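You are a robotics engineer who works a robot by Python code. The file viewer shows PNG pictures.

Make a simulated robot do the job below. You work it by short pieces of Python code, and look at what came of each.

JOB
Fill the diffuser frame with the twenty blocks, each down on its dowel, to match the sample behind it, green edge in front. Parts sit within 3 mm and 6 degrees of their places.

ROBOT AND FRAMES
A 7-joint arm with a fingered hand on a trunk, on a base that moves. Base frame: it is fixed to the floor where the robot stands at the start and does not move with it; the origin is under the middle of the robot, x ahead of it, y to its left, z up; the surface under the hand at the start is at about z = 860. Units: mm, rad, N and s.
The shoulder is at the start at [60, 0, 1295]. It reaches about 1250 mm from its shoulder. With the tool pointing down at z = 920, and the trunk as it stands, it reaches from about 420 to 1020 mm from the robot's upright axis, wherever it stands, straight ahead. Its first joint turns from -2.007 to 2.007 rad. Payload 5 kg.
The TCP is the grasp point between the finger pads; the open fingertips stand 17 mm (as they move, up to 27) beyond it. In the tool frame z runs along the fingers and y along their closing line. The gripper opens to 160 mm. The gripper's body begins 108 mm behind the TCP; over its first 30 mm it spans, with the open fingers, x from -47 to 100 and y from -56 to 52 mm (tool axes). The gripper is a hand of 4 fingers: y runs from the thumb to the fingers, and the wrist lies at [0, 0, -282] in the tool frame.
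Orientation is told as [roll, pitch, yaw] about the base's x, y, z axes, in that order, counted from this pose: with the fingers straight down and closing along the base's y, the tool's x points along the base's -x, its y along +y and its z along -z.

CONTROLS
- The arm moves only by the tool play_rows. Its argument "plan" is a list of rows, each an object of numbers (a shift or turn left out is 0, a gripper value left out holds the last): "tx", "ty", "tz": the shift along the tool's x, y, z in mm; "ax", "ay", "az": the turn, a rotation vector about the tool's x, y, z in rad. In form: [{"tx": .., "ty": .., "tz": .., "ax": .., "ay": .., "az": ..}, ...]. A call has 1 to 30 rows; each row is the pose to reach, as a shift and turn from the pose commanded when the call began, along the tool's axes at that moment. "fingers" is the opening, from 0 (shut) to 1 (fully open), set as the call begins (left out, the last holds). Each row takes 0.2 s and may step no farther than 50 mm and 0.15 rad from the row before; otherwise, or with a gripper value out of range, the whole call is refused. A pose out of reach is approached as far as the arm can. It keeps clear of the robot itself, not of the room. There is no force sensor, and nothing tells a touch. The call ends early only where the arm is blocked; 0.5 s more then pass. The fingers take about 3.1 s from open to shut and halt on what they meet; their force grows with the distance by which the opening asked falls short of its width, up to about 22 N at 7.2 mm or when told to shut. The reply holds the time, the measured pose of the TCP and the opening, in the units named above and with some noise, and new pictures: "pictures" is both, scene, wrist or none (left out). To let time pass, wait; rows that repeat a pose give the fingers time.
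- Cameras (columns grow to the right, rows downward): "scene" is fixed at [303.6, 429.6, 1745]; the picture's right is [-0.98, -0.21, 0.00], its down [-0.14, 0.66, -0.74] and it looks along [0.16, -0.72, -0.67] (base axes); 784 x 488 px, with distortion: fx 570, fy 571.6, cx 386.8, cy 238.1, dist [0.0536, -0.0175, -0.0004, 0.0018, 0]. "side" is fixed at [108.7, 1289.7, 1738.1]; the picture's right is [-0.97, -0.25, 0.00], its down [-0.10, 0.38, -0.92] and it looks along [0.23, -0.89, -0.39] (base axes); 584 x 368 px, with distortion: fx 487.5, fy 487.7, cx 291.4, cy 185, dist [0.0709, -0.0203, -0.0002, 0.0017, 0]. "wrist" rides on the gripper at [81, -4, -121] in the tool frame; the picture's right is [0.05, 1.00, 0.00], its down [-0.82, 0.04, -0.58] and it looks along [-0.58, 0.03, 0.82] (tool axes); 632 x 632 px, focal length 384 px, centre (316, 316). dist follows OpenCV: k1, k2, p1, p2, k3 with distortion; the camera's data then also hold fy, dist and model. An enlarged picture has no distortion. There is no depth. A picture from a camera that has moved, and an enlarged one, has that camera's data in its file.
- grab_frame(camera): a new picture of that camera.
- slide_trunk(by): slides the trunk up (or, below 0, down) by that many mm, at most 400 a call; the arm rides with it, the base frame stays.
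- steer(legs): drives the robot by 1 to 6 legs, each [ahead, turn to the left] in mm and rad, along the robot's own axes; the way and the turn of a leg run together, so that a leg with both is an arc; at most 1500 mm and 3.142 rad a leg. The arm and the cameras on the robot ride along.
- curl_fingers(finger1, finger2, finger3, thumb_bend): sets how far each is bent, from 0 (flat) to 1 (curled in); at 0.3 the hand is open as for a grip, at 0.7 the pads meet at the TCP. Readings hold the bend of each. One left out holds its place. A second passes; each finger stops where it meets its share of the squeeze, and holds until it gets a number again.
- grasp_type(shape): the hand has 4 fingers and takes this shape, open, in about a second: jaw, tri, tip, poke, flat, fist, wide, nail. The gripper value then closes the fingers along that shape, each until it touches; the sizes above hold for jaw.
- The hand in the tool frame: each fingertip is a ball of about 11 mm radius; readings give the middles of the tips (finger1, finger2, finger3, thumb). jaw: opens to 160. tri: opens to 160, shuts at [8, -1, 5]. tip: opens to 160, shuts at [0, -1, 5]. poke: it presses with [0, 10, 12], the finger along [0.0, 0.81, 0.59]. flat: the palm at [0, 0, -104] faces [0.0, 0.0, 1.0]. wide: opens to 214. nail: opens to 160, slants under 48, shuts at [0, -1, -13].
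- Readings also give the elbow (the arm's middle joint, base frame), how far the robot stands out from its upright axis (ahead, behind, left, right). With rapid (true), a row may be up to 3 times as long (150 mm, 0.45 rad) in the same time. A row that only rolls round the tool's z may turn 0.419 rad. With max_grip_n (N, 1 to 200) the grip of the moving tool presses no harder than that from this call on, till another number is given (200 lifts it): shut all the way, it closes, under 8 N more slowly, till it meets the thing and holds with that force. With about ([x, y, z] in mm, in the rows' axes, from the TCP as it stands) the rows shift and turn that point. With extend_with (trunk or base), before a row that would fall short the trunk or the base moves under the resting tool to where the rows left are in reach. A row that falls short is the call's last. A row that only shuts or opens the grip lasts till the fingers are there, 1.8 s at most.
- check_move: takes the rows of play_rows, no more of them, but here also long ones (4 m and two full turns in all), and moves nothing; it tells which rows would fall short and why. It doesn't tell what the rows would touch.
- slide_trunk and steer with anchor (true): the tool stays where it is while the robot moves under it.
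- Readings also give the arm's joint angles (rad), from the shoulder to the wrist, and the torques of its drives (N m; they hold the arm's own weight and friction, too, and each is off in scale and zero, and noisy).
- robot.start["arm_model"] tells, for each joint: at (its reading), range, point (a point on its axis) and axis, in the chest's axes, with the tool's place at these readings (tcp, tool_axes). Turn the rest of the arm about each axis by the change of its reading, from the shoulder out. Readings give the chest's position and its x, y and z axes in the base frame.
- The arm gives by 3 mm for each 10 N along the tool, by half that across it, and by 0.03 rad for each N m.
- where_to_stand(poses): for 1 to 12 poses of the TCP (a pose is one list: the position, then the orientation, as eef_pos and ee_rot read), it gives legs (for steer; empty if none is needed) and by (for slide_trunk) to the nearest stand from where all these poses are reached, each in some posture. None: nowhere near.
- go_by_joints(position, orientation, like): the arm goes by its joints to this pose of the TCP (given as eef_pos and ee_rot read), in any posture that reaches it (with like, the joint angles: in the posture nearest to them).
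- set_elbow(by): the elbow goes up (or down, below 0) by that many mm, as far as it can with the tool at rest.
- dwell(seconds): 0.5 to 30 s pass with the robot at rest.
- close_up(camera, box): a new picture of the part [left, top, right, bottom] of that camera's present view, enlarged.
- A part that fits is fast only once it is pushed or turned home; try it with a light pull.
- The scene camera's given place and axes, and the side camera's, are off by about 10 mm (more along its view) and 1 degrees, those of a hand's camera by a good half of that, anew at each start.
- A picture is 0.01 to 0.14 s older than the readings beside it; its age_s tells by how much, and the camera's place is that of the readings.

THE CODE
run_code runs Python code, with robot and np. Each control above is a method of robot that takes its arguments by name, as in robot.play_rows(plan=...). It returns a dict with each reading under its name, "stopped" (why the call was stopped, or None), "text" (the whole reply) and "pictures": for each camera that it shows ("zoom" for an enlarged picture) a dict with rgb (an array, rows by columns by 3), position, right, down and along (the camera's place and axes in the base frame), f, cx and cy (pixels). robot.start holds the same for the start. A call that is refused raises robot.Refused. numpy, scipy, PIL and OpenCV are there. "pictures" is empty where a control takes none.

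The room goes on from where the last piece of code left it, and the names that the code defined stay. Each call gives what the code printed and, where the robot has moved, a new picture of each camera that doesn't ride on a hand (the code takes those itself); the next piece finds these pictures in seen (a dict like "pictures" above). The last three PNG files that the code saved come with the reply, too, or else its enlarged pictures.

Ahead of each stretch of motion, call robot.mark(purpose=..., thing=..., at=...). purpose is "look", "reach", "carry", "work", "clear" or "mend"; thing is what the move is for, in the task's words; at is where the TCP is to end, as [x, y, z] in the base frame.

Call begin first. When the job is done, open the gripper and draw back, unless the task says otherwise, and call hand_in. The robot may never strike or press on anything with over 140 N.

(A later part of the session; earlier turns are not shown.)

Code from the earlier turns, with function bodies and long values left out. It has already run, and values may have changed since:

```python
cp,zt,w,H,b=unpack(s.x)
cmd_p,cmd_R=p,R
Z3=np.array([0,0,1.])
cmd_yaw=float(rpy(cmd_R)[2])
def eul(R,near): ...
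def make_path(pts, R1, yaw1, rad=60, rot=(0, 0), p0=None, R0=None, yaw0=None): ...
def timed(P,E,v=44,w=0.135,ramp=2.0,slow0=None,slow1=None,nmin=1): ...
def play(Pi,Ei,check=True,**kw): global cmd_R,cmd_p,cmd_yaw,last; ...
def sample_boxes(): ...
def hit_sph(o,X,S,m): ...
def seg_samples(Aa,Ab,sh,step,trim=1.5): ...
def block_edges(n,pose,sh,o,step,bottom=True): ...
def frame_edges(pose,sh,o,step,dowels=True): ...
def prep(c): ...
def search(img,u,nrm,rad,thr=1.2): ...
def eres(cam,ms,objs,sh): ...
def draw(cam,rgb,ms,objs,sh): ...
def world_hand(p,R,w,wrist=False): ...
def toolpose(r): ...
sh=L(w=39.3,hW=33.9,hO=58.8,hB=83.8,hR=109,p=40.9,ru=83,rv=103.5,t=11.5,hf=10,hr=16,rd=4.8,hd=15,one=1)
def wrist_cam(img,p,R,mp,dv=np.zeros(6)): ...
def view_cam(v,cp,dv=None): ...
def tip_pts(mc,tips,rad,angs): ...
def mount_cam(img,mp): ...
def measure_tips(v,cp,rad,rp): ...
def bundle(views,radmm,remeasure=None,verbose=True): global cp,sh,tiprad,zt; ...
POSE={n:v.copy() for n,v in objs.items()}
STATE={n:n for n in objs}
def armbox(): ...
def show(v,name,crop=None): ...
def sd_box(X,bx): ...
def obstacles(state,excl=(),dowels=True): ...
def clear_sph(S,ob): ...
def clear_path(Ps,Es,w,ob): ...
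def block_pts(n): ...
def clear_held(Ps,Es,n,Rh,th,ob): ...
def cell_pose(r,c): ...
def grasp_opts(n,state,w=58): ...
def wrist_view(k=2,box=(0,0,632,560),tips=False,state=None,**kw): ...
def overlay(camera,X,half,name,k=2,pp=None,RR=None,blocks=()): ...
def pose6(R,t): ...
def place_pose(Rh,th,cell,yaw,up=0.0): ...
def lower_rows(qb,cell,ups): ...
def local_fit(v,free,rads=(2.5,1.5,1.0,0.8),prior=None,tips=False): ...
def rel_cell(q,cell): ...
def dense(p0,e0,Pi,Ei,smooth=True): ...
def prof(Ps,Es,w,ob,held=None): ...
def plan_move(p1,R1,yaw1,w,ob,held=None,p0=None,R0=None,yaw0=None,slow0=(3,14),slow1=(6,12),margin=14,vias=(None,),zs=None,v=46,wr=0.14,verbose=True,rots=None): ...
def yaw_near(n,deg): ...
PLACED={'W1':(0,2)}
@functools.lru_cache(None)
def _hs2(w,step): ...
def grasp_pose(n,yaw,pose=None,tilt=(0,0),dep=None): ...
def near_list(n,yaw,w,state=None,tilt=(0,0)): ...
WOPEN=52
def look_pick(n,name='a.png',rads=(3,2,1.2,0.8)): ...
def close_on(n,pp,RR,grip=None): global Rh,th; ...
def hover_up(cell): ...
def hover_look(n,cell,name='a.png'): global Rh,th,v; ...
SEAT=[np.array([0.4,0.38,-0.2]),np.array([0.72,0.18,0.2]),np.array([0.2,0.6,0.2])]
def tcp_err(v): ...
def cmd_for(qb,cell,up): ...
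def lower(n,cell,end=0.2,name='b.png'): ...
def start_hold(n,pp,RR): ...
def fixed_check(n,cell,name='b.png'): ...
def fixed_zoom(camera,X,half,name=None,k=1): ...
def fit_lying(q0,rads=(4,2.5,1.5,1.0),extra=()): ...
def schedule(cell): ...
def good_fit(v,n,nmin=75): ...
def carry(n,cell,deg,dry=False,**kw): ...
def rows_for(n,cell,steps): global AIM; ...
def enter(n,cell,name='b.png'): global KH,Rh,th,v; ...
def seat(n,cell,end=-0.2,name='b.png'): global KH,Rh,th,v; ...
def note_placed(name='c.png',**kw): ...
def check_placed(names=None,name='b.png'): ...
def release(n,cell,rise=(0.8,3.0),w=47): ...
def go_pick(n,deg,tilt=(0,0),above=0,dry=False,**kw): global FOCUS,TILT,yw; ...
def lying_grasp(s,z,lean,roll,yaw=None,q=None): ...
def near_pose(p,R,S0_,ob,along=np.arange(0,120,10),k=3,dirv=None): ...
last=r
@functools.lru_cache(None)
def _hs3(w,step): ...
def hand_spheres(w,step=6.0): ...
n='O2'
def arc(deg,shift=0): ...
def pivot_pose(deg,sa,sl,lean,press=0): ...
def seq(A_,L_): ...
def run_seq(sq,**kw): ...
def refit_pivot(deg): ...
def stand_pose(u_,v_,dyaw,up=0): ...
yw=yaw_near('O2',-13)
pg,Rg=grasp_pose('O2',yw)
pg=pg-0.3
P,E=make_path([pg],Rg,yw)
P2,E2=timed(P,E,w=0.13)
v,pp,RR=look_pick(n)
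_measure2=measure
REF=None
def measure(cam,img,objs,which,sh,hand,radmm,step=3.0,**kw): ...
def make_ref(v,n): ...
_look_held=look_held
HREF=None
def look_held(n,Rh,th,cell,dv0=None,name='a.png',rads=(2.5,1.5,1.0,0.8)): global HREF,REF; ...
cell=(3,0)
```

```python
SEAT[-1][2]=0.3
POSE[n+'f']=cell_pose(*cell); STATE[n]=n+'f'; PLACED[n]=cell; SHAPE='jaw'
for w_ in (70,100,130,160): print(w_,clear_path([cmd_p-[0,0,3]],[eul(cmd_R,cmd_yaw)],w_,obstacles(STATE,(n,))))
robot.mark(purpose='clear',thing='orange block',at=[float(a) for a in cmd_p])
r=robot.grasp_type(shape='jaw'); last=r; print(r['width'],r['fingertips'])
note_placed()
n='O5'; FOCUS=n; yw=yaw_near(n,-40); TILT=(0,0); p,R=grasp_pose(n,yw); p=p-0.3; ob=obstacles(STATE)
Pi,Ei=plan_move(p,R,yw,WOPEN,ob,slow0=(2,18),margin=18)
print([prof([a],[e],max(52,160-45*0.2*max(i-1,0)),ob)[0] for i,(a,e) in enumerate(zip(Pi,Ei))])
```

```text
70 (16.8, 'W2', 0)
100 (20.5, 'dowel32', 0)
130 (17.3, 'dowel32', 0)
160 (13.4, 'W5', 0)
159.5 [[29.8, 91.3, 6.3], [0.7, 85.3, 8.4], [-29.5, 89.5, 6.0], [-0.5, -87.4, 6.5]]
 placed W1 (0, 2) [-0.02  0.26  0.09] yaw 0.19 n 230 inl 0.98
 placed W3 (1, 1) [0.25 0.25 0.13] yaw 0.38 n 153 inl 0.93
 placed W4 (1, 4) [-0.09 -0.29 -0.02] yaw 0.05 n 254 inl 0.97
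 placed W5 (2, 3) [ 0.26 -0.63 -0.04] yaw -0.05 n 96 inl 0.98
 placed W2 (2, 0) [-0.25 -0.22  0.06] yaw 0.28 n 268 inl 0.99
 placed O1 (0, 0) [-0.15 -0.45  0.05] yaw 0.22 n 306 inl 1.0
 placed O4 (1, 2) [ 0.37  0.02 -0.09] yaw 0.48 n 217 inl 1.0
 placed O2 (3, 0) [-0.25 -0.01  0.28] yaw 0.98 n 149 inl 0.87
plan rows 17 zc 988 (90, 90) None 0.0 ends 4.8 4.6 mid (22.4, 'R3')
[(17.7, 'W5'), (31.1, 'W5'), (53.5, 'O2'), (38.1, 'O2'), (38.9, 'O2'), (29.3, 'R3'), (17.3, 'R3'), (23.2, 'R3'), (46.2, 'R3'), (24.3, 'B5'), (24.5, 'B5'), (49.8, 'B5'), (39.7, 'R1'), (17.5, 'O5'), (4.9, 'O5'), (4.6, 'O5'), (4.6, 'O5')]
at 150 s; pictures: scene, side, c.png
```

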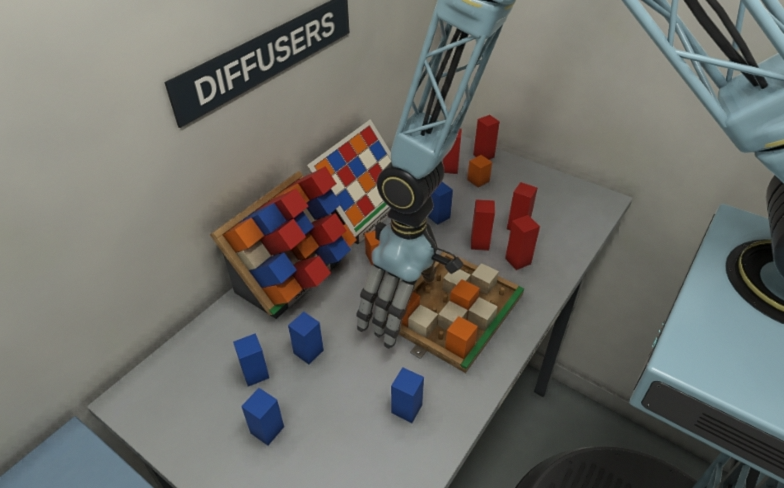

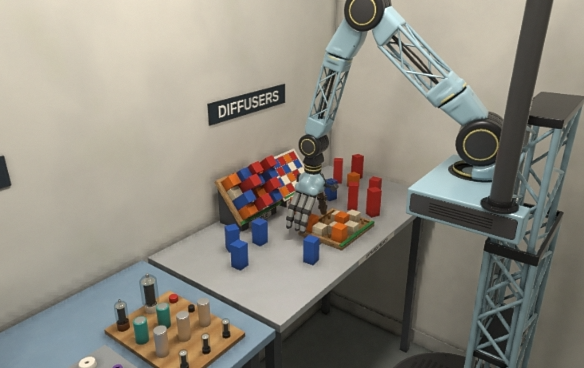

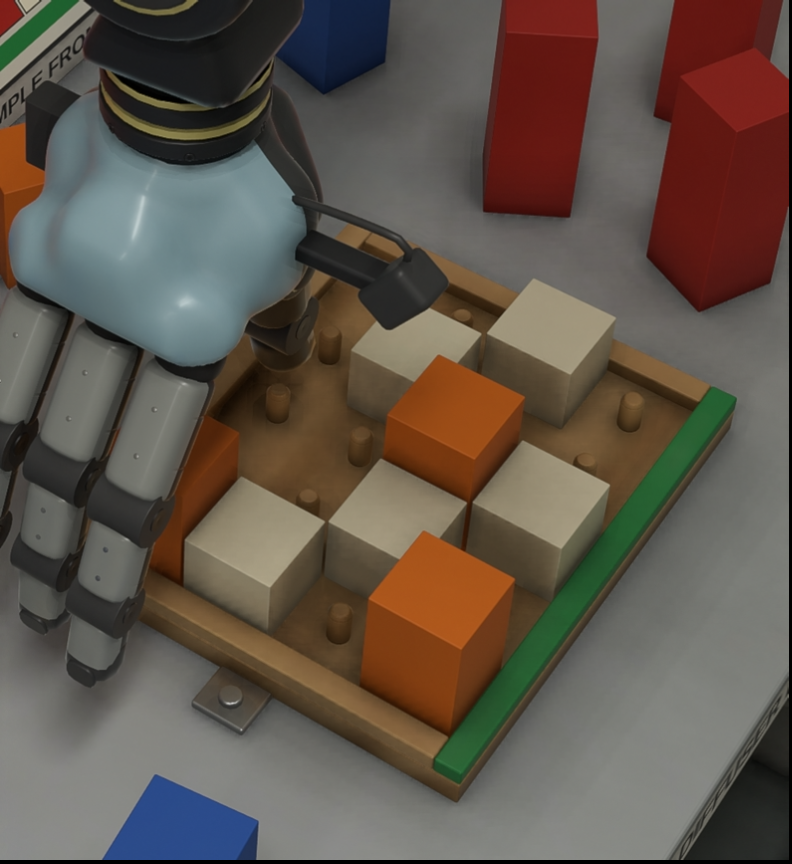

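```python
robot.mark(purpose='reach',thing='orange block',at=[float(a) for a in p])
play(Pi,Ei,fingers=WOPEN/160); v,pp,RR=look_pick(n); note_placed(); print(last['fingertips'],last['joint angles'])
```

```text
t 154.2 rows 17 cmd [ 357.5 -741.5  916.1] dp [ 0.1 -0.4 -0.4] da [ 0. -1. -0.] w 52.4 q7 -1.894 stopped None
fit: n 369 med 0.17 dv [-0.5  0.4  0.7  3.2 -0.   4.4] [('O5', 208, 1.0, [0.2, 0.1, 0.0, 0.1, 0.1, 2.9])]
O5 moved [-0.65 -0.33] 0.54 top in tool [-0.75 -1.01 -2.61] yaw err 0.29
 placed W1 (0, 2) [0.01 0.21 0.02] yaw 0.18 n 229 inl 0.99
 placed W3 (1, 1) [0.23 0.24 0.15] yaw 0.43 n 153 inl 0.95
 placed W4 (1, 4) [-0.09 -0.3  -0.03] yaw 0.02 n 254 inl 0.97
 placed W5 (2, 3) [ 0.25 -0.52  0.  ] yaw 0.13 n 146 inl 0.99
 placed W2 (2, 0) [-0.22 -0.27 -0.01] yaw 0.27 n 271 inl 0.99
 placed O1 (0, 0) [-0.14 -0.45  0.04] yaw 0.24 n 306 inl 1.0
 placed O4 (1, 2) [ 0.37  0.01 -0.06] yaw 0.46 n 225 inl 1.0
 placed O2 (3, 0) [ 0.16 -0.53 -0.09] yaw 0.65 n 253 inl 0.99
[[30.2, 37.3, 7.2], [0.1, 36.3, 6.1], [-29.2, 35.8, 5.9], [0.0, -39.4, 3.6]] [0.475, 0.925, -0.084, 1.646, 0.127, 0.576, -1.894]
at 154 s; pictures: scene, side, a.png, c.png
```

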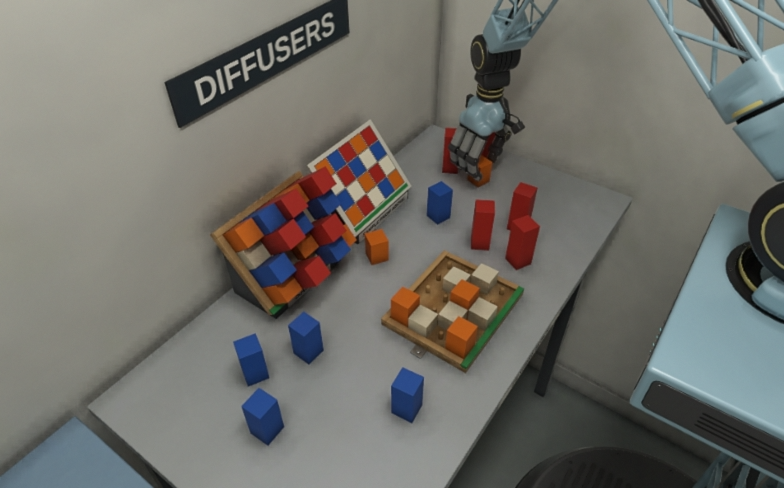

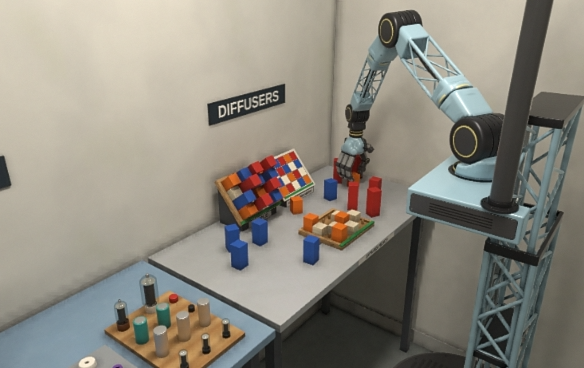

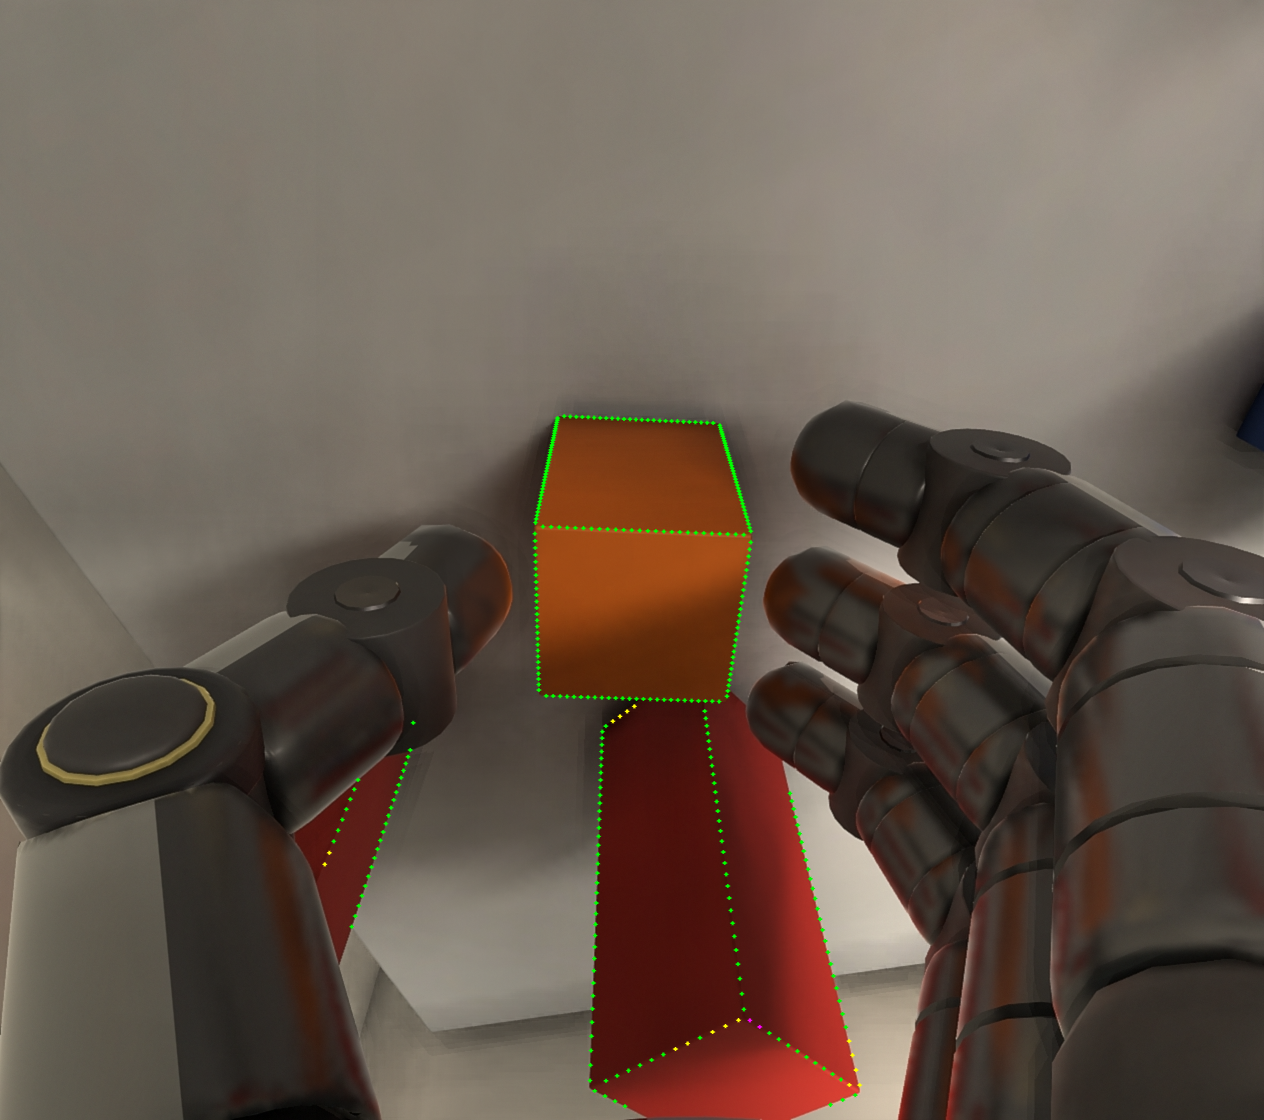

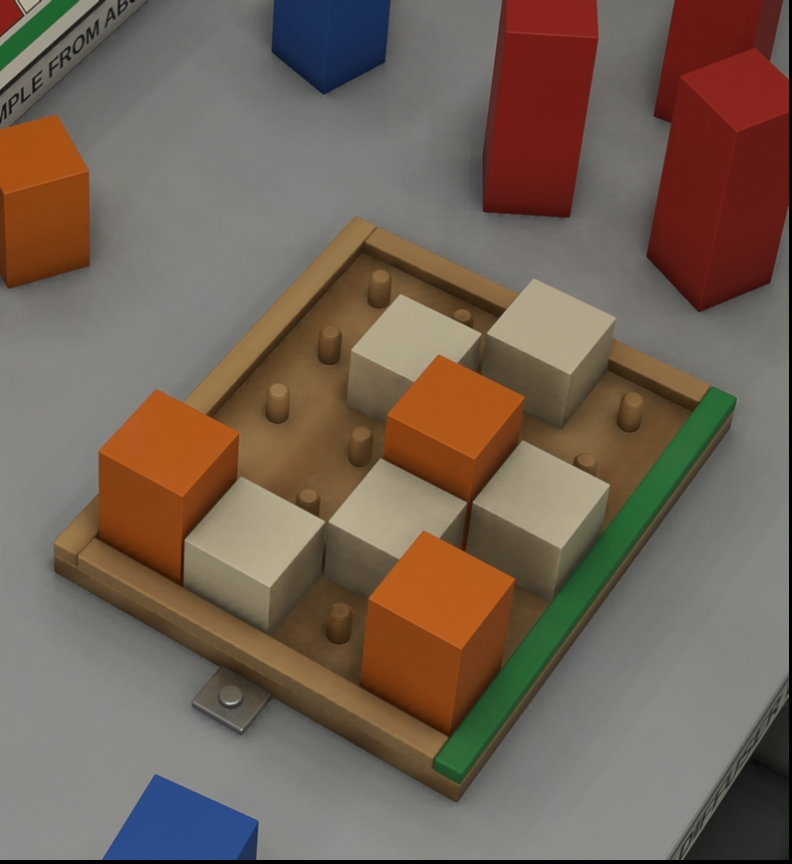

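```python
def sim_seq(steps):
    st=dict(STATE); prev=np.degrees(cmd_yaw); tot=0
    for k,dp,c,dc in steps:
        a=POSE[st[k]][5]; ya=a+np.round((np.radians(dp)-a)/(np.pi/2))*np.pi/2
        pk=near_list(k,ya,52,state=st)[:2]; o=obstacles(st,(k,)); res=[]
        for d in (-22.6,-112.6,-202.6):
            q=cell_pose(*c); p,R=grasp_pose(k,np.radians(d),pose=q); S=hand_spheres(47)[0]
            nl=near_pose(p,R,S,o,along=(0,10,30),k=4,dirv=Z3); nl=[x for x in nl if not(x[0] in st and st[x[0]].endswith('f') and x[0][0]!=k[0])]
            res.append((round(d),nl[0][1][0] if nl else 99,nl[0][0] if nl else ''))
        tot+=abs(dp-prev)+abs(dc-dp); prev=dc
        print(k,dp,[(a,b_[0]) for a,b_ in pk],'->',c,dc,res)
        POSE['tmp'+k+'f']=cell_pose(*c); st[k]='tmp'+k+'f'
    print('total turn',round(tot))
sim_seq([('O5',-40,(3,3),-22),('O3',34,(0,4),-112),('B5',-129,(2,4),-112),('B4',-105,(0,3),-112),('B1',-111,(2,2),-112),('B2',-51,(1,0),-22),('B3',-26,(3,1),-22),
 ('R5',-49,(1,3),-22),('R3',7,(0,1),-22),('R4',-18,(2,1),-22),('R1',6,(3,2),-22),('R2',-45,(3,4),-22)])
```

```text
O5 -40 [('R1', 16.4), ('R2', 33.4)] -> (3, 3) -22 [(-23, 18.6, 'O4'), (-113, 11.0, 'O4'), (-203, 22.0, 'dowel24')]
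O3 34 [('sample19', 9.6), ('sample4', 15.8)] -> (0, 4) -112 [(-23, 0.5, 'O4'), (-113, 19.0, 'O4'), (-203, 11.5, 'O4')]
B5 -129 [('R3', 23.9), ('sample22', 53.7)] -> (2, 4) -112 [(-23, 99, ''), (-113, 99, ''), (-203, 18.3, 'R3')]
B4 -105 [('rim3', 95.3), ('W2', 99.5)] -> (0, 3) -112 [(-23, 99, ''), (-113, 0.6, 'B5'), (-203, 18.8, 'B5')]
B1 -111 [('B2', 18.5), ('B3', 94.5)] -> (2, 2) -112 [(-23, 4.7, 'B5'), (-113, 11.1, 'B4'), (-203, 0.6, 'B5')]
B2 -51 [('B3', 16.1), ('sample5', 56.6)] -> (1, 0) -22 [(-23, 11.1, 'B1'), (-113, 18.9, 'B1'), (-203, 0.6, 'B1')]
B3 -26 [('sample1', 8.8), ('sample11', 35.3)] -> (3, 1) -22 [(-23, 8.0, 'B1'), (-113, 8.0, 'B1'), (-203, -19.9, 'B1')]
R5 -49 [('R3', 15.8), ('B5', 40.0)] -> (1, 3) -22 [(-23, 99, ''), (-113, 99, ''), (-203, 99, '')]
R3 7 [('B5', 26.1), ('R4', 47.9)] -> (0, 1) -22 [(-23, 11.1, 'R5'), (-113, 18.9, 'R5'), (-203, 0.6, 'R5')]
R4 -18 [('B5', 122.2), ('O3', 134.7)] -> (2, 1) -22 [(-23, 11.1, 'R5'), (-113, 4.7, 'R3'), (-203, 0.6, 'R5')]
R1 6 [('R2', 45.7), ('sample22', 93.0)] -> (3, 2) -22 [(-23, -19.9, 'R4'), (-113, 8.0, 'R4'), (-203, 8.0, 'R4')]
R2 -45 [('wallR', 17.4), ('wallB', 141.1)] -> (3, 4) -22 [(-23, 0.6, 'R1'), (-113, 11.1, 'R5'), (-203, 4.7, 'R1')]
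total turn 590
at 154 s; pictures: none, as the robot has not moved
```

```python
close_on(n,pp,RR); cell=(3,3); carry(n,cell,-22); hover_look(n,cell); qf=fixed_check(n,cell,None)
assert np.linalg.norm((qf-POSE[STATE[n]])[:3])<1.2
enter(n,cell,'b.png'); seat(n,cell,name='c.png')
```

```text
t 155.3 rows 3 cmd [ 357.6 -742.5  915.7] dp [ 0.5 -0.9 -0.7] da [ 2. -3. -5.] w 36.2 q7 -1.894 stopped None
[[29.4, 23.8, 3.7], [0.0, 31.6, 6.1], [-30.5, 23.2, 4.4], [-0.8, -25.8, 1.4]]
schedule [(34, [2.0, 0.0], 2.6, ['W5'])]
hand clearance at the seat (10.7, 'W5', 0)
plan rows 17 zc 1043 (90, 90) None 0.0 ends 12.3 8.2 mid (19.2, 'R3')
t 159.2 rows 17 cmd [ 398.7 -379.2  970.4] dp [-0.2 -0.2  0.2] da [ 4.  4. -3.] w 33.6 q7 -1.632 stopped None
[[29.9, 26.1, 6.7], [0.2, 29.7, 7.1], [-29.2, 26.6, 5.6], [0.0, -29.9, 3.9]]
fit: n 897 med 0.39 dv [ 1.5 -0.3 -0.8  5.7  2.8 -4.2] [('O5', 155, 0.98, [0.1, 0.1, 0.2, 1.9, 1.4, 2.3])]
O5 rel cell (3, 3) [ 1.78  0.61 41.78] [ 0.09 -0.02 -0.05] | in hand [ 0.41  0.01 55.77] moved [ 0.41 -0.18 -0.42] [ 0.15 -0.29 -0.2 ]
 fixed cams: [ 2.02  0.74 41.79] [-0.52 -0.21  0.17] n 263 inl 0.99
t 160.5 rows 4 cmd [ 399.2 -379.5  957.1] dp [-0.7  0.2 -0.1] da [ 2.  2. -2.] w 34.3 q7 -1.632 stopped None
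fit: n 821 med 0.41 dv [ 0.1 -1.3 -0.8  3.9  0.7 -3.4] [('O5', 148, 0.99, [0.1, 0.1, 0.2, 1.9, 1.3, 2.1])]
O5 rel cell (3, 3) [ 2.17 -0.99 28.55] [ 0.17 -0.15 -0.02] | in hand [ 0.28  0.07 55.71] moved [-0.13  0.06 -0.07] [-0.1  -0.14 -0.05]
tcp err [-0.01 -0.54 -0.78]
t 162.4 rows 7 cmd [ 397.6 -378.1  927.8] dp [1.  0.  0.4] da [ 2. -2. -2.] w 32.5 q7 -1.627 stopped None
fit: n 628 med 0.43 dv [-0.1 -0.8  0.2  3.5 -3.5 -1.7] [('O5', 101, 0.98, [0.3, 0.3, 0.2, 4.9, 3.8, 2.7])]
O5 rel cell (3, 3) [ 0.09 -0.07  0.49] [-0.42  0.26  0.02] | in hand [ 0.84 -0.23 55.48] moved [ 0.56 -0.31 -0.22] [ 0.59  0.43 -0.01]
tcp err before [-0.01 -0.54 -0.78] seat [ 0.63 -0.15  0.25]
at 162 s; pictures: scene, side, a.png, b.png, c.png
```

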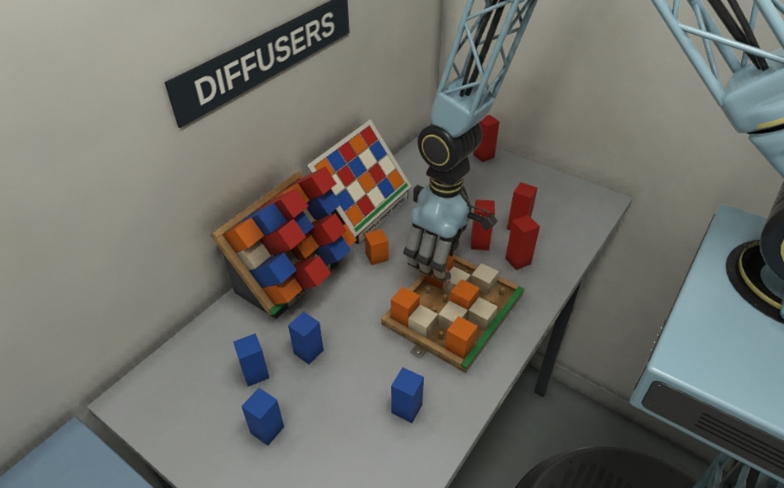

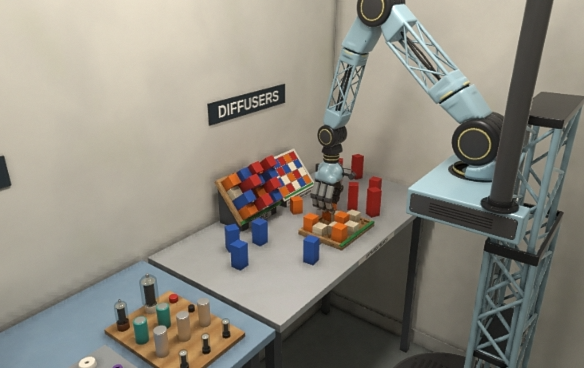

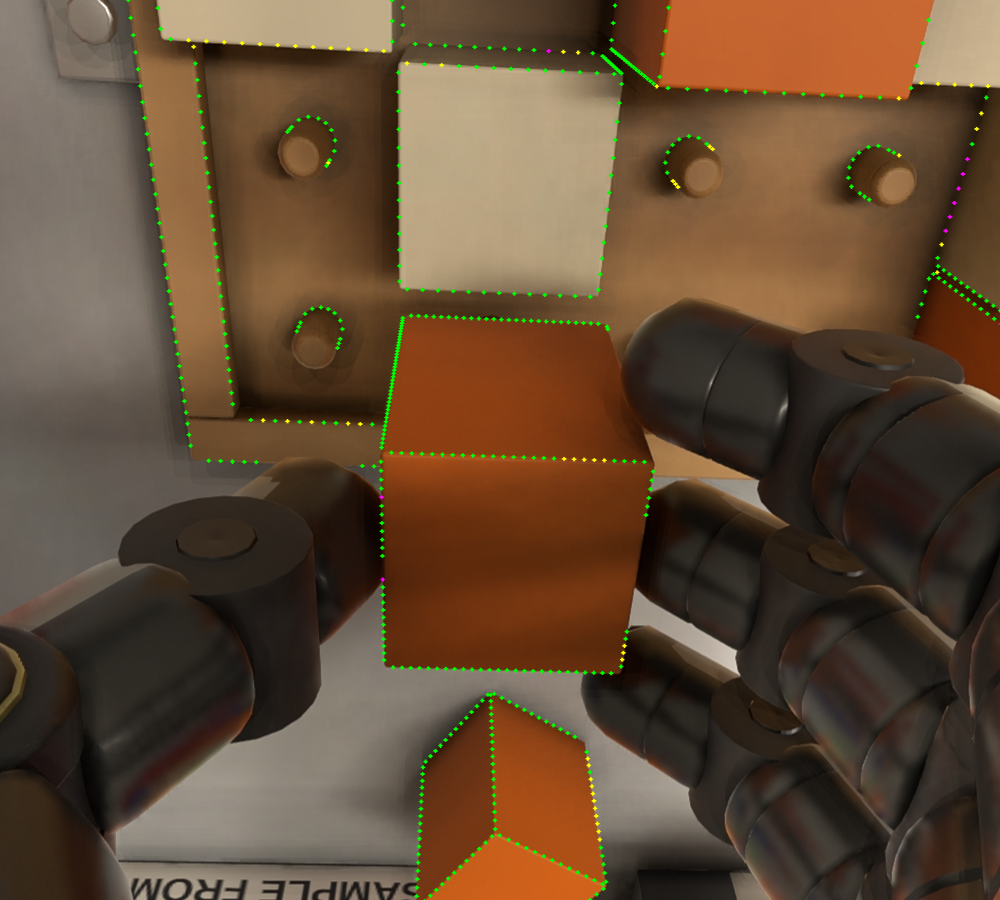

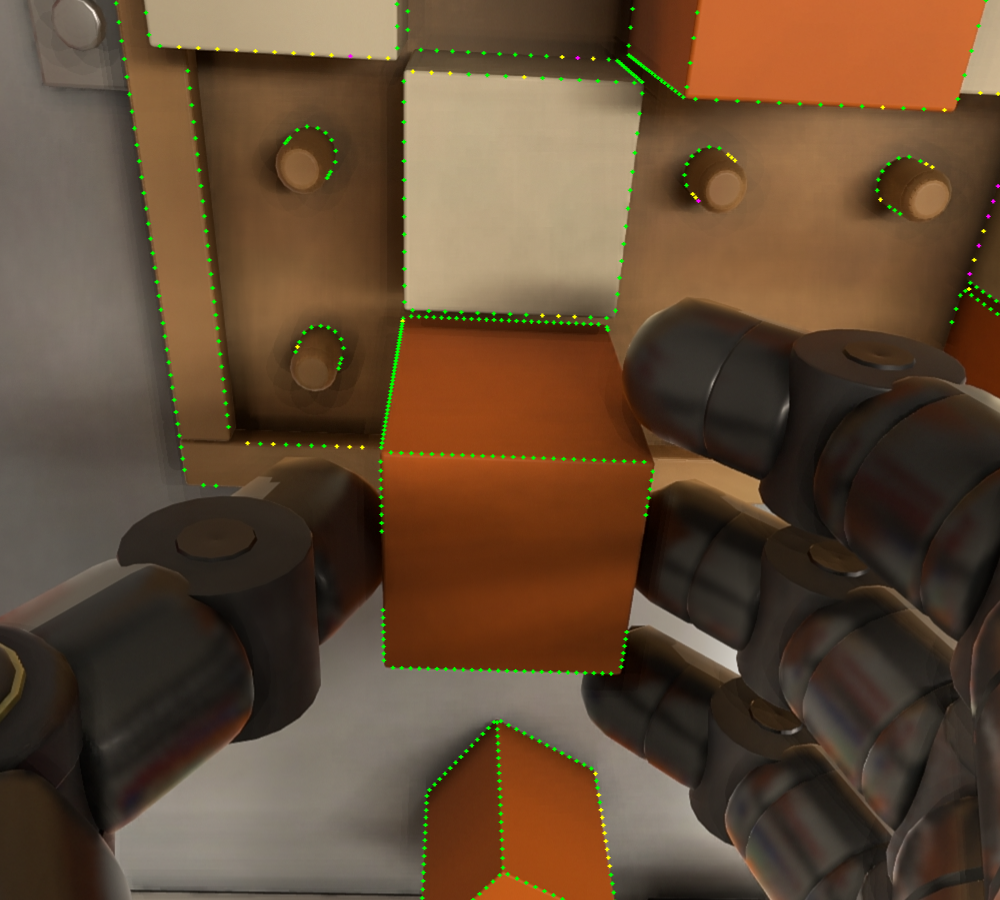

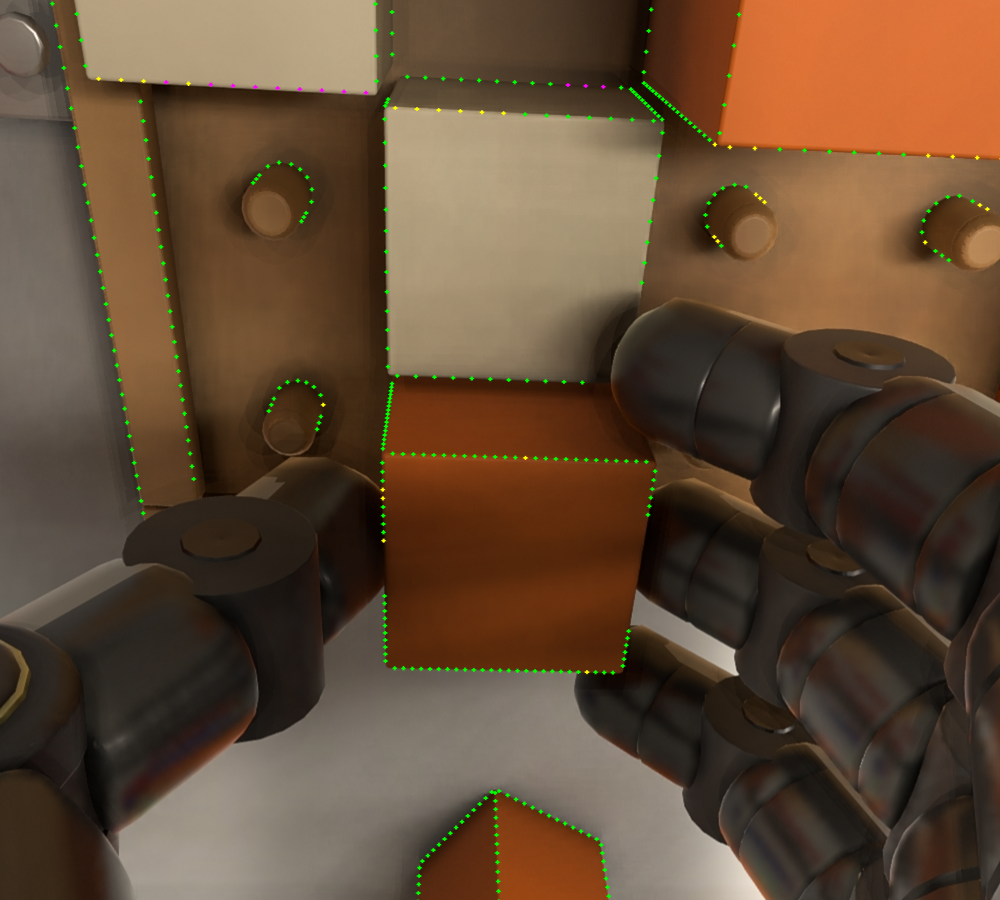

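```python
release(n,cell)
n='O3'; print(near_list(n,yaw_near(n,34),52,tilt=(0,-.04)))
go_pick(n,34,tilt=(0,-.04)); v,pp,RR=look_pick(n); note_placed()
```

```text
t 164.1 rows 2 cmd [ 397.6 -378.1  930.8] dp [ 1.3  1.5 -0.3] da [ 2. -2. -0.] w 47.2 q7 -1.625 stopped None
[('sample19', (14.1, 0)), ('sample4', (15.8, 32)), ('sample22', (20.2, 0)), ('sample23', (22.8, 0))]
plan rows 12 zc 968 (90, 90) None 0.0 ends 4.0 4.9 mid (16.8, 'O5')
t 167.0 rows 12 cmd [ 540.1 -424.1  916.1] dp [ 0.6  1.8 -1.5] da [-3.  1. -2.] w 51.1 q7 -2.323 stopped None
fit: n 249 med 0.19 dv [ 0.2  0.1 -1.3 -1.3 -0.1 -0. ] [('O3', 205, 0.93, [0.3, 0.6, 0.0, 0.1, 0.1, 3.0])]
O3 moved [-0.26 -0.79] 0.22 top in tool [-0.01 -0.47 -4.59] yaw err 0.22
 placed W1 (0, 2) [-0.01  0.25  0.08] yaw 0.2 n 230 inl 0.98
 placed W3 (1, 1) [0.23 0.25 0.15] yaw 0.43 n 153 inl 0.96
 placed W4 (1, 4) [-0.09 -0.29 -0.02] yaw 0.01 n 253 inl 0.96
 placed W5 (2, 3) [ 0.32 -0.49 -0.01] yaw -0.07 n 146 inl 0.98
 placed W2 (2, 0) [-0.22 -0.27 -0.  ] yaw 0.27 n 270 inl 0.99
 placed O1 (0, 0) [-0.14 -0.45  0.05] yaw 0.24 n 306 inl 1.0
 placed O4 (1, 2) [ 0.38  0.   -0.07] yaw 0.42 n 225 inl 1.0
 placed O2 (3, 0) [ 0.15 -0.5  -0.05] yaw 0.65 n 254 inl 0.99
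 placed O5 (3, 3) [ 0.36 -0.01 -0.13] yaw 0.26 n 321 inl 0.94
at 167 s; pictures: scene, side, a.png, c.png
```

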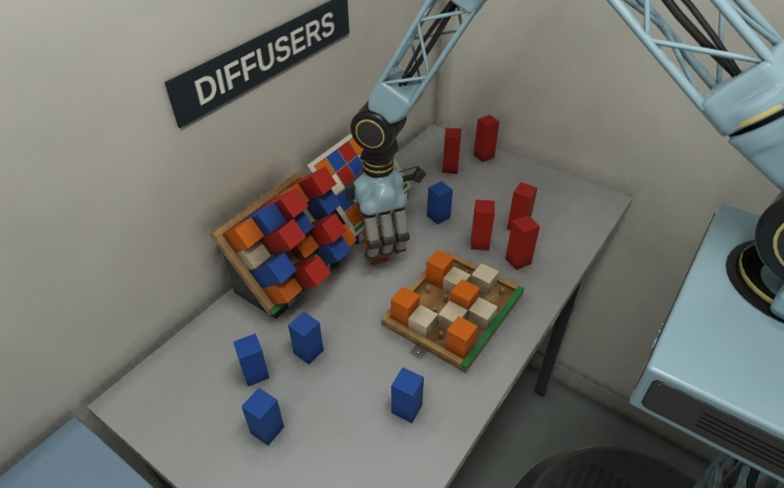

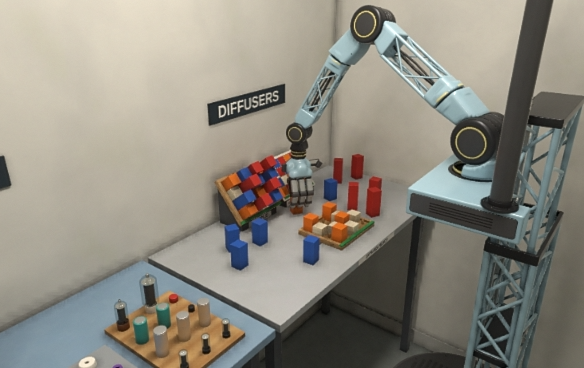

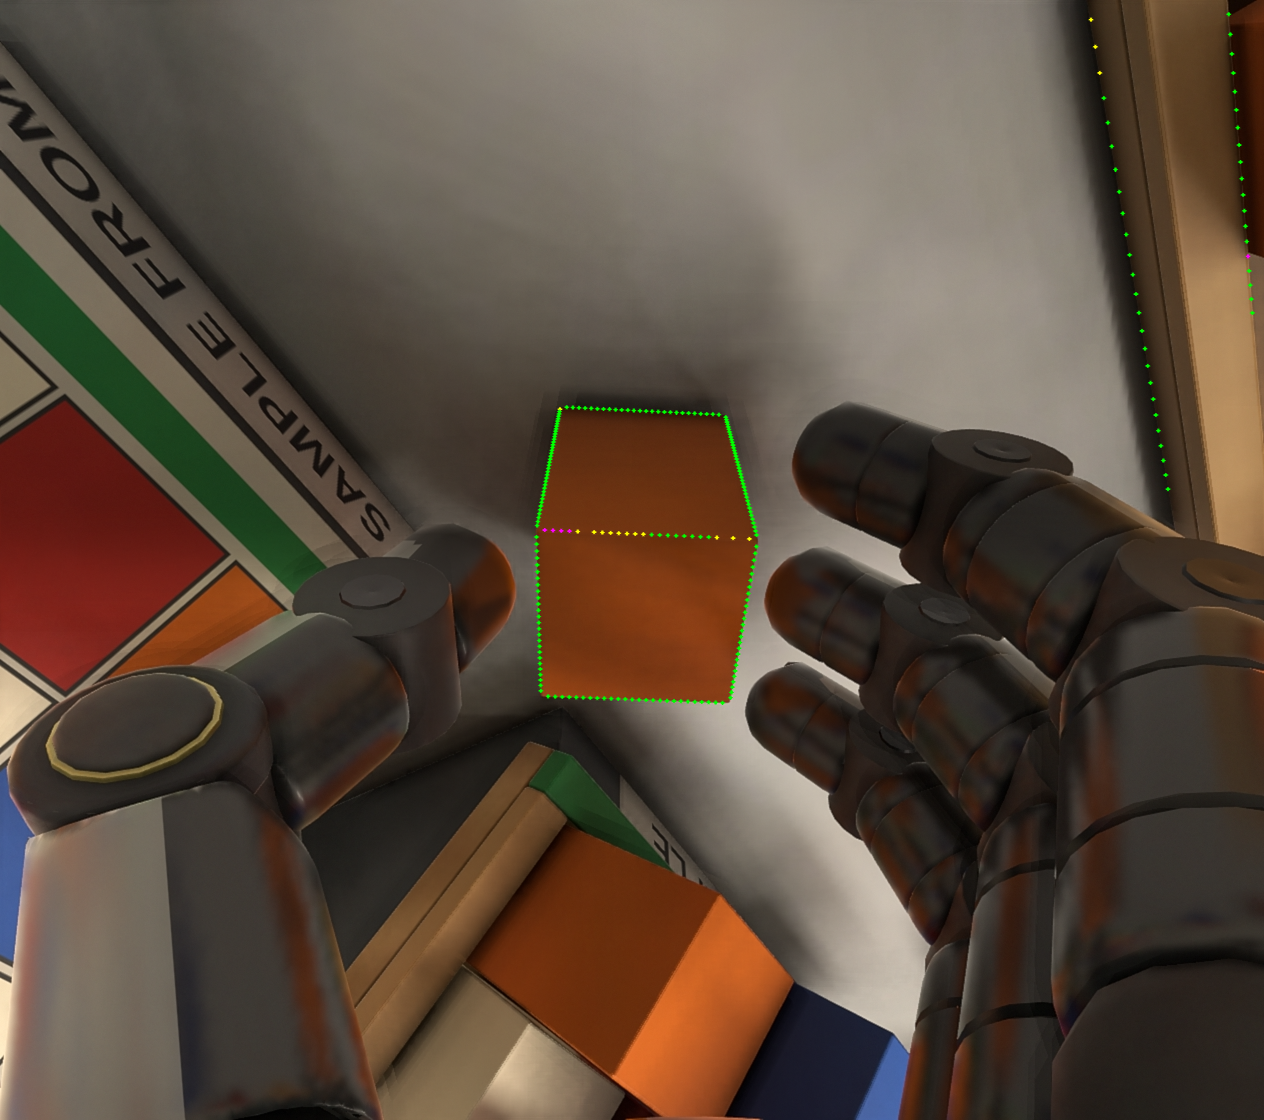

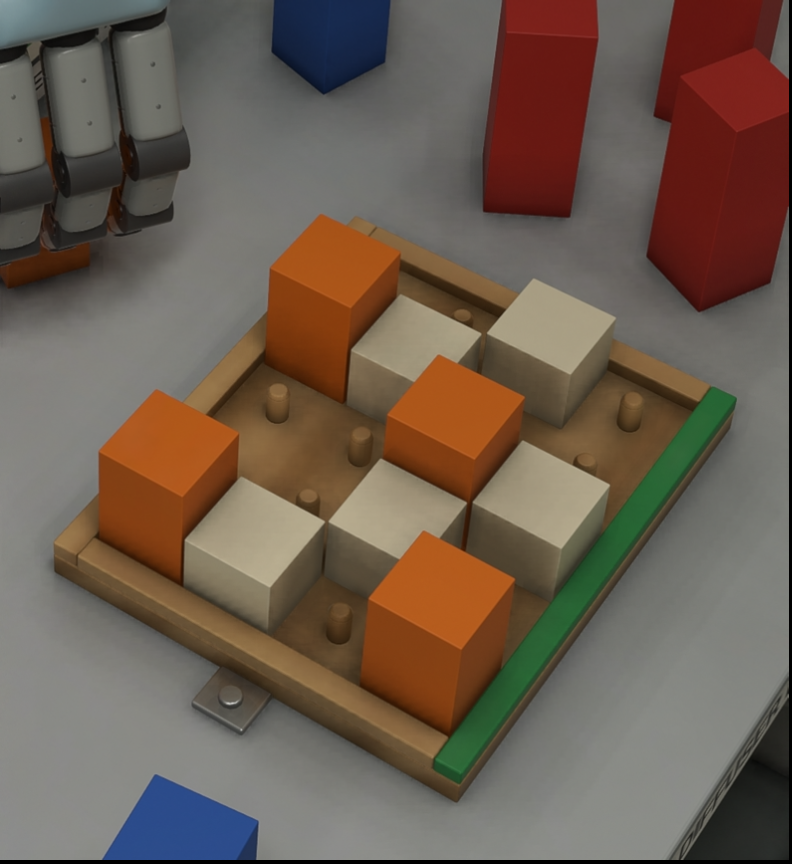

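```python
def place(n,cell,deg,**kw):
    global qf
    close_on(n,pp,RR); carry(n,cell,deg,**kw); hover_look(n,cell); qf=fixed_check(n,cell,None)
    assert np.linalg.norm((qf-POSE[STATE[n]])[:3])<1.2
    enter(n,cell,'b.png'); seat(n,cell,name='c.png')
cell=(0,4); place(n,cell,-112)
```

```text
t 168.1 rows 3 cmd [ 539.9 -424.5  917.7] dp [ 1.   0.8 -0.5] da [-4.  0. -5.] w 34.3 q7 -2.325 stopped None
[[29.3, 26.1, 5.8], [0.4, 30.6, 7.2], [-29.5, 26.9, 5.9], [0.8, -27.9, 3.7]]
schedule [(34, [-1.8, 0.0], 2.6, ['W4'])]
hand clearance at the seat (2.4, 'W4', 0)
plan rows 24 zc 1031 (90, 90) None 0.0 ends 12.3 8.3 mid (28.4, 'sample4')
t 173.4 rows 24 cmd [ 265.8 -366.9  970.3] dp [ 0.3 -0.2 -1.8] da [-4.  6.  3.] w 33.7 q7 -0.632 stopped None
[[29.3, 26.1, 5.8], [0.4, 30.6, 7.2], [-29.7, 26.2, 6.0], [-0.3, -29.1, 4.1]]
fit: n 689 med 0.25 dv [ 1.4  0.6 -0.8 -4.6  4.3  2.4] [('O3', 157, 0.99, [0.1, 0.1, 0.2, 1.7, 1.4, 2.1])]
O3 rel cell (0, 4) [-1.24 -0.75 40.84] [-0.33  0.73  0.29] | in hand [ 2.24  0.33 56.66] moved [0.19 0.15 0.5 ] [ 0.6   0.01 -0.18]
 fixed cams: [-1.25 -1.01 40.62] [-0.56  0.8   0.5 ] n 414 inl 0.99
t 174.7 rows 4 cmd [ 265.  -366.6  958. ] dp [ 0.1  0.6 -0.9] da [ 0.  3. -1.] w 33.7 q7 -0.648 stopped None
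fit: n 637 med 0.2 dv [ 1.   0.2 -0.9  0.2  4.2 -2.4] [('O3', 153, 1.0, [0.1, 0.1, 0.2, 1.7, 1.3, 2.1])]
O3 rel cell (0, 4) [-2.11 -0.06 28.36] [ 0.03  0.21 -0.2 ] | in hand [ 2.2   0.3  56.64] moved [-0.04 -0.03 -0.01] [ 0.05 -0.05 -0.01]
tcp err [ 0.18  0.24 -0.91]
t 176.5 rows 7 cmd [ 266.7 -367.3  928.8] dp [-0.9  0.6 -0.1] da [ 3. -4.  5.] w 33.6 q7 -0.66 stopped None
fit: n 497 med 0.21 dv [ 0.1 -0.4  0.2  2.4 -2.4  3.7] [('O3', 157, 0.99, [0.1, 0.1, 0.2, 1.8, 1.4, 2.1])]
O3 rel cell (0, 4) [ 0.27 -0.24  0.44] [-0.2  -0.03  0.31] | in hand [ 1.83 -0.   56.47] moved [-0.37 -0.31 -0.17] [ 0.15 -0.42 -0.05]
tcp err before [ 0.18  0.24 -0.91] seat [0.56 0.07 0.17]
at 177 s; pictures: scene, side, a.png, b.png, c.png
```

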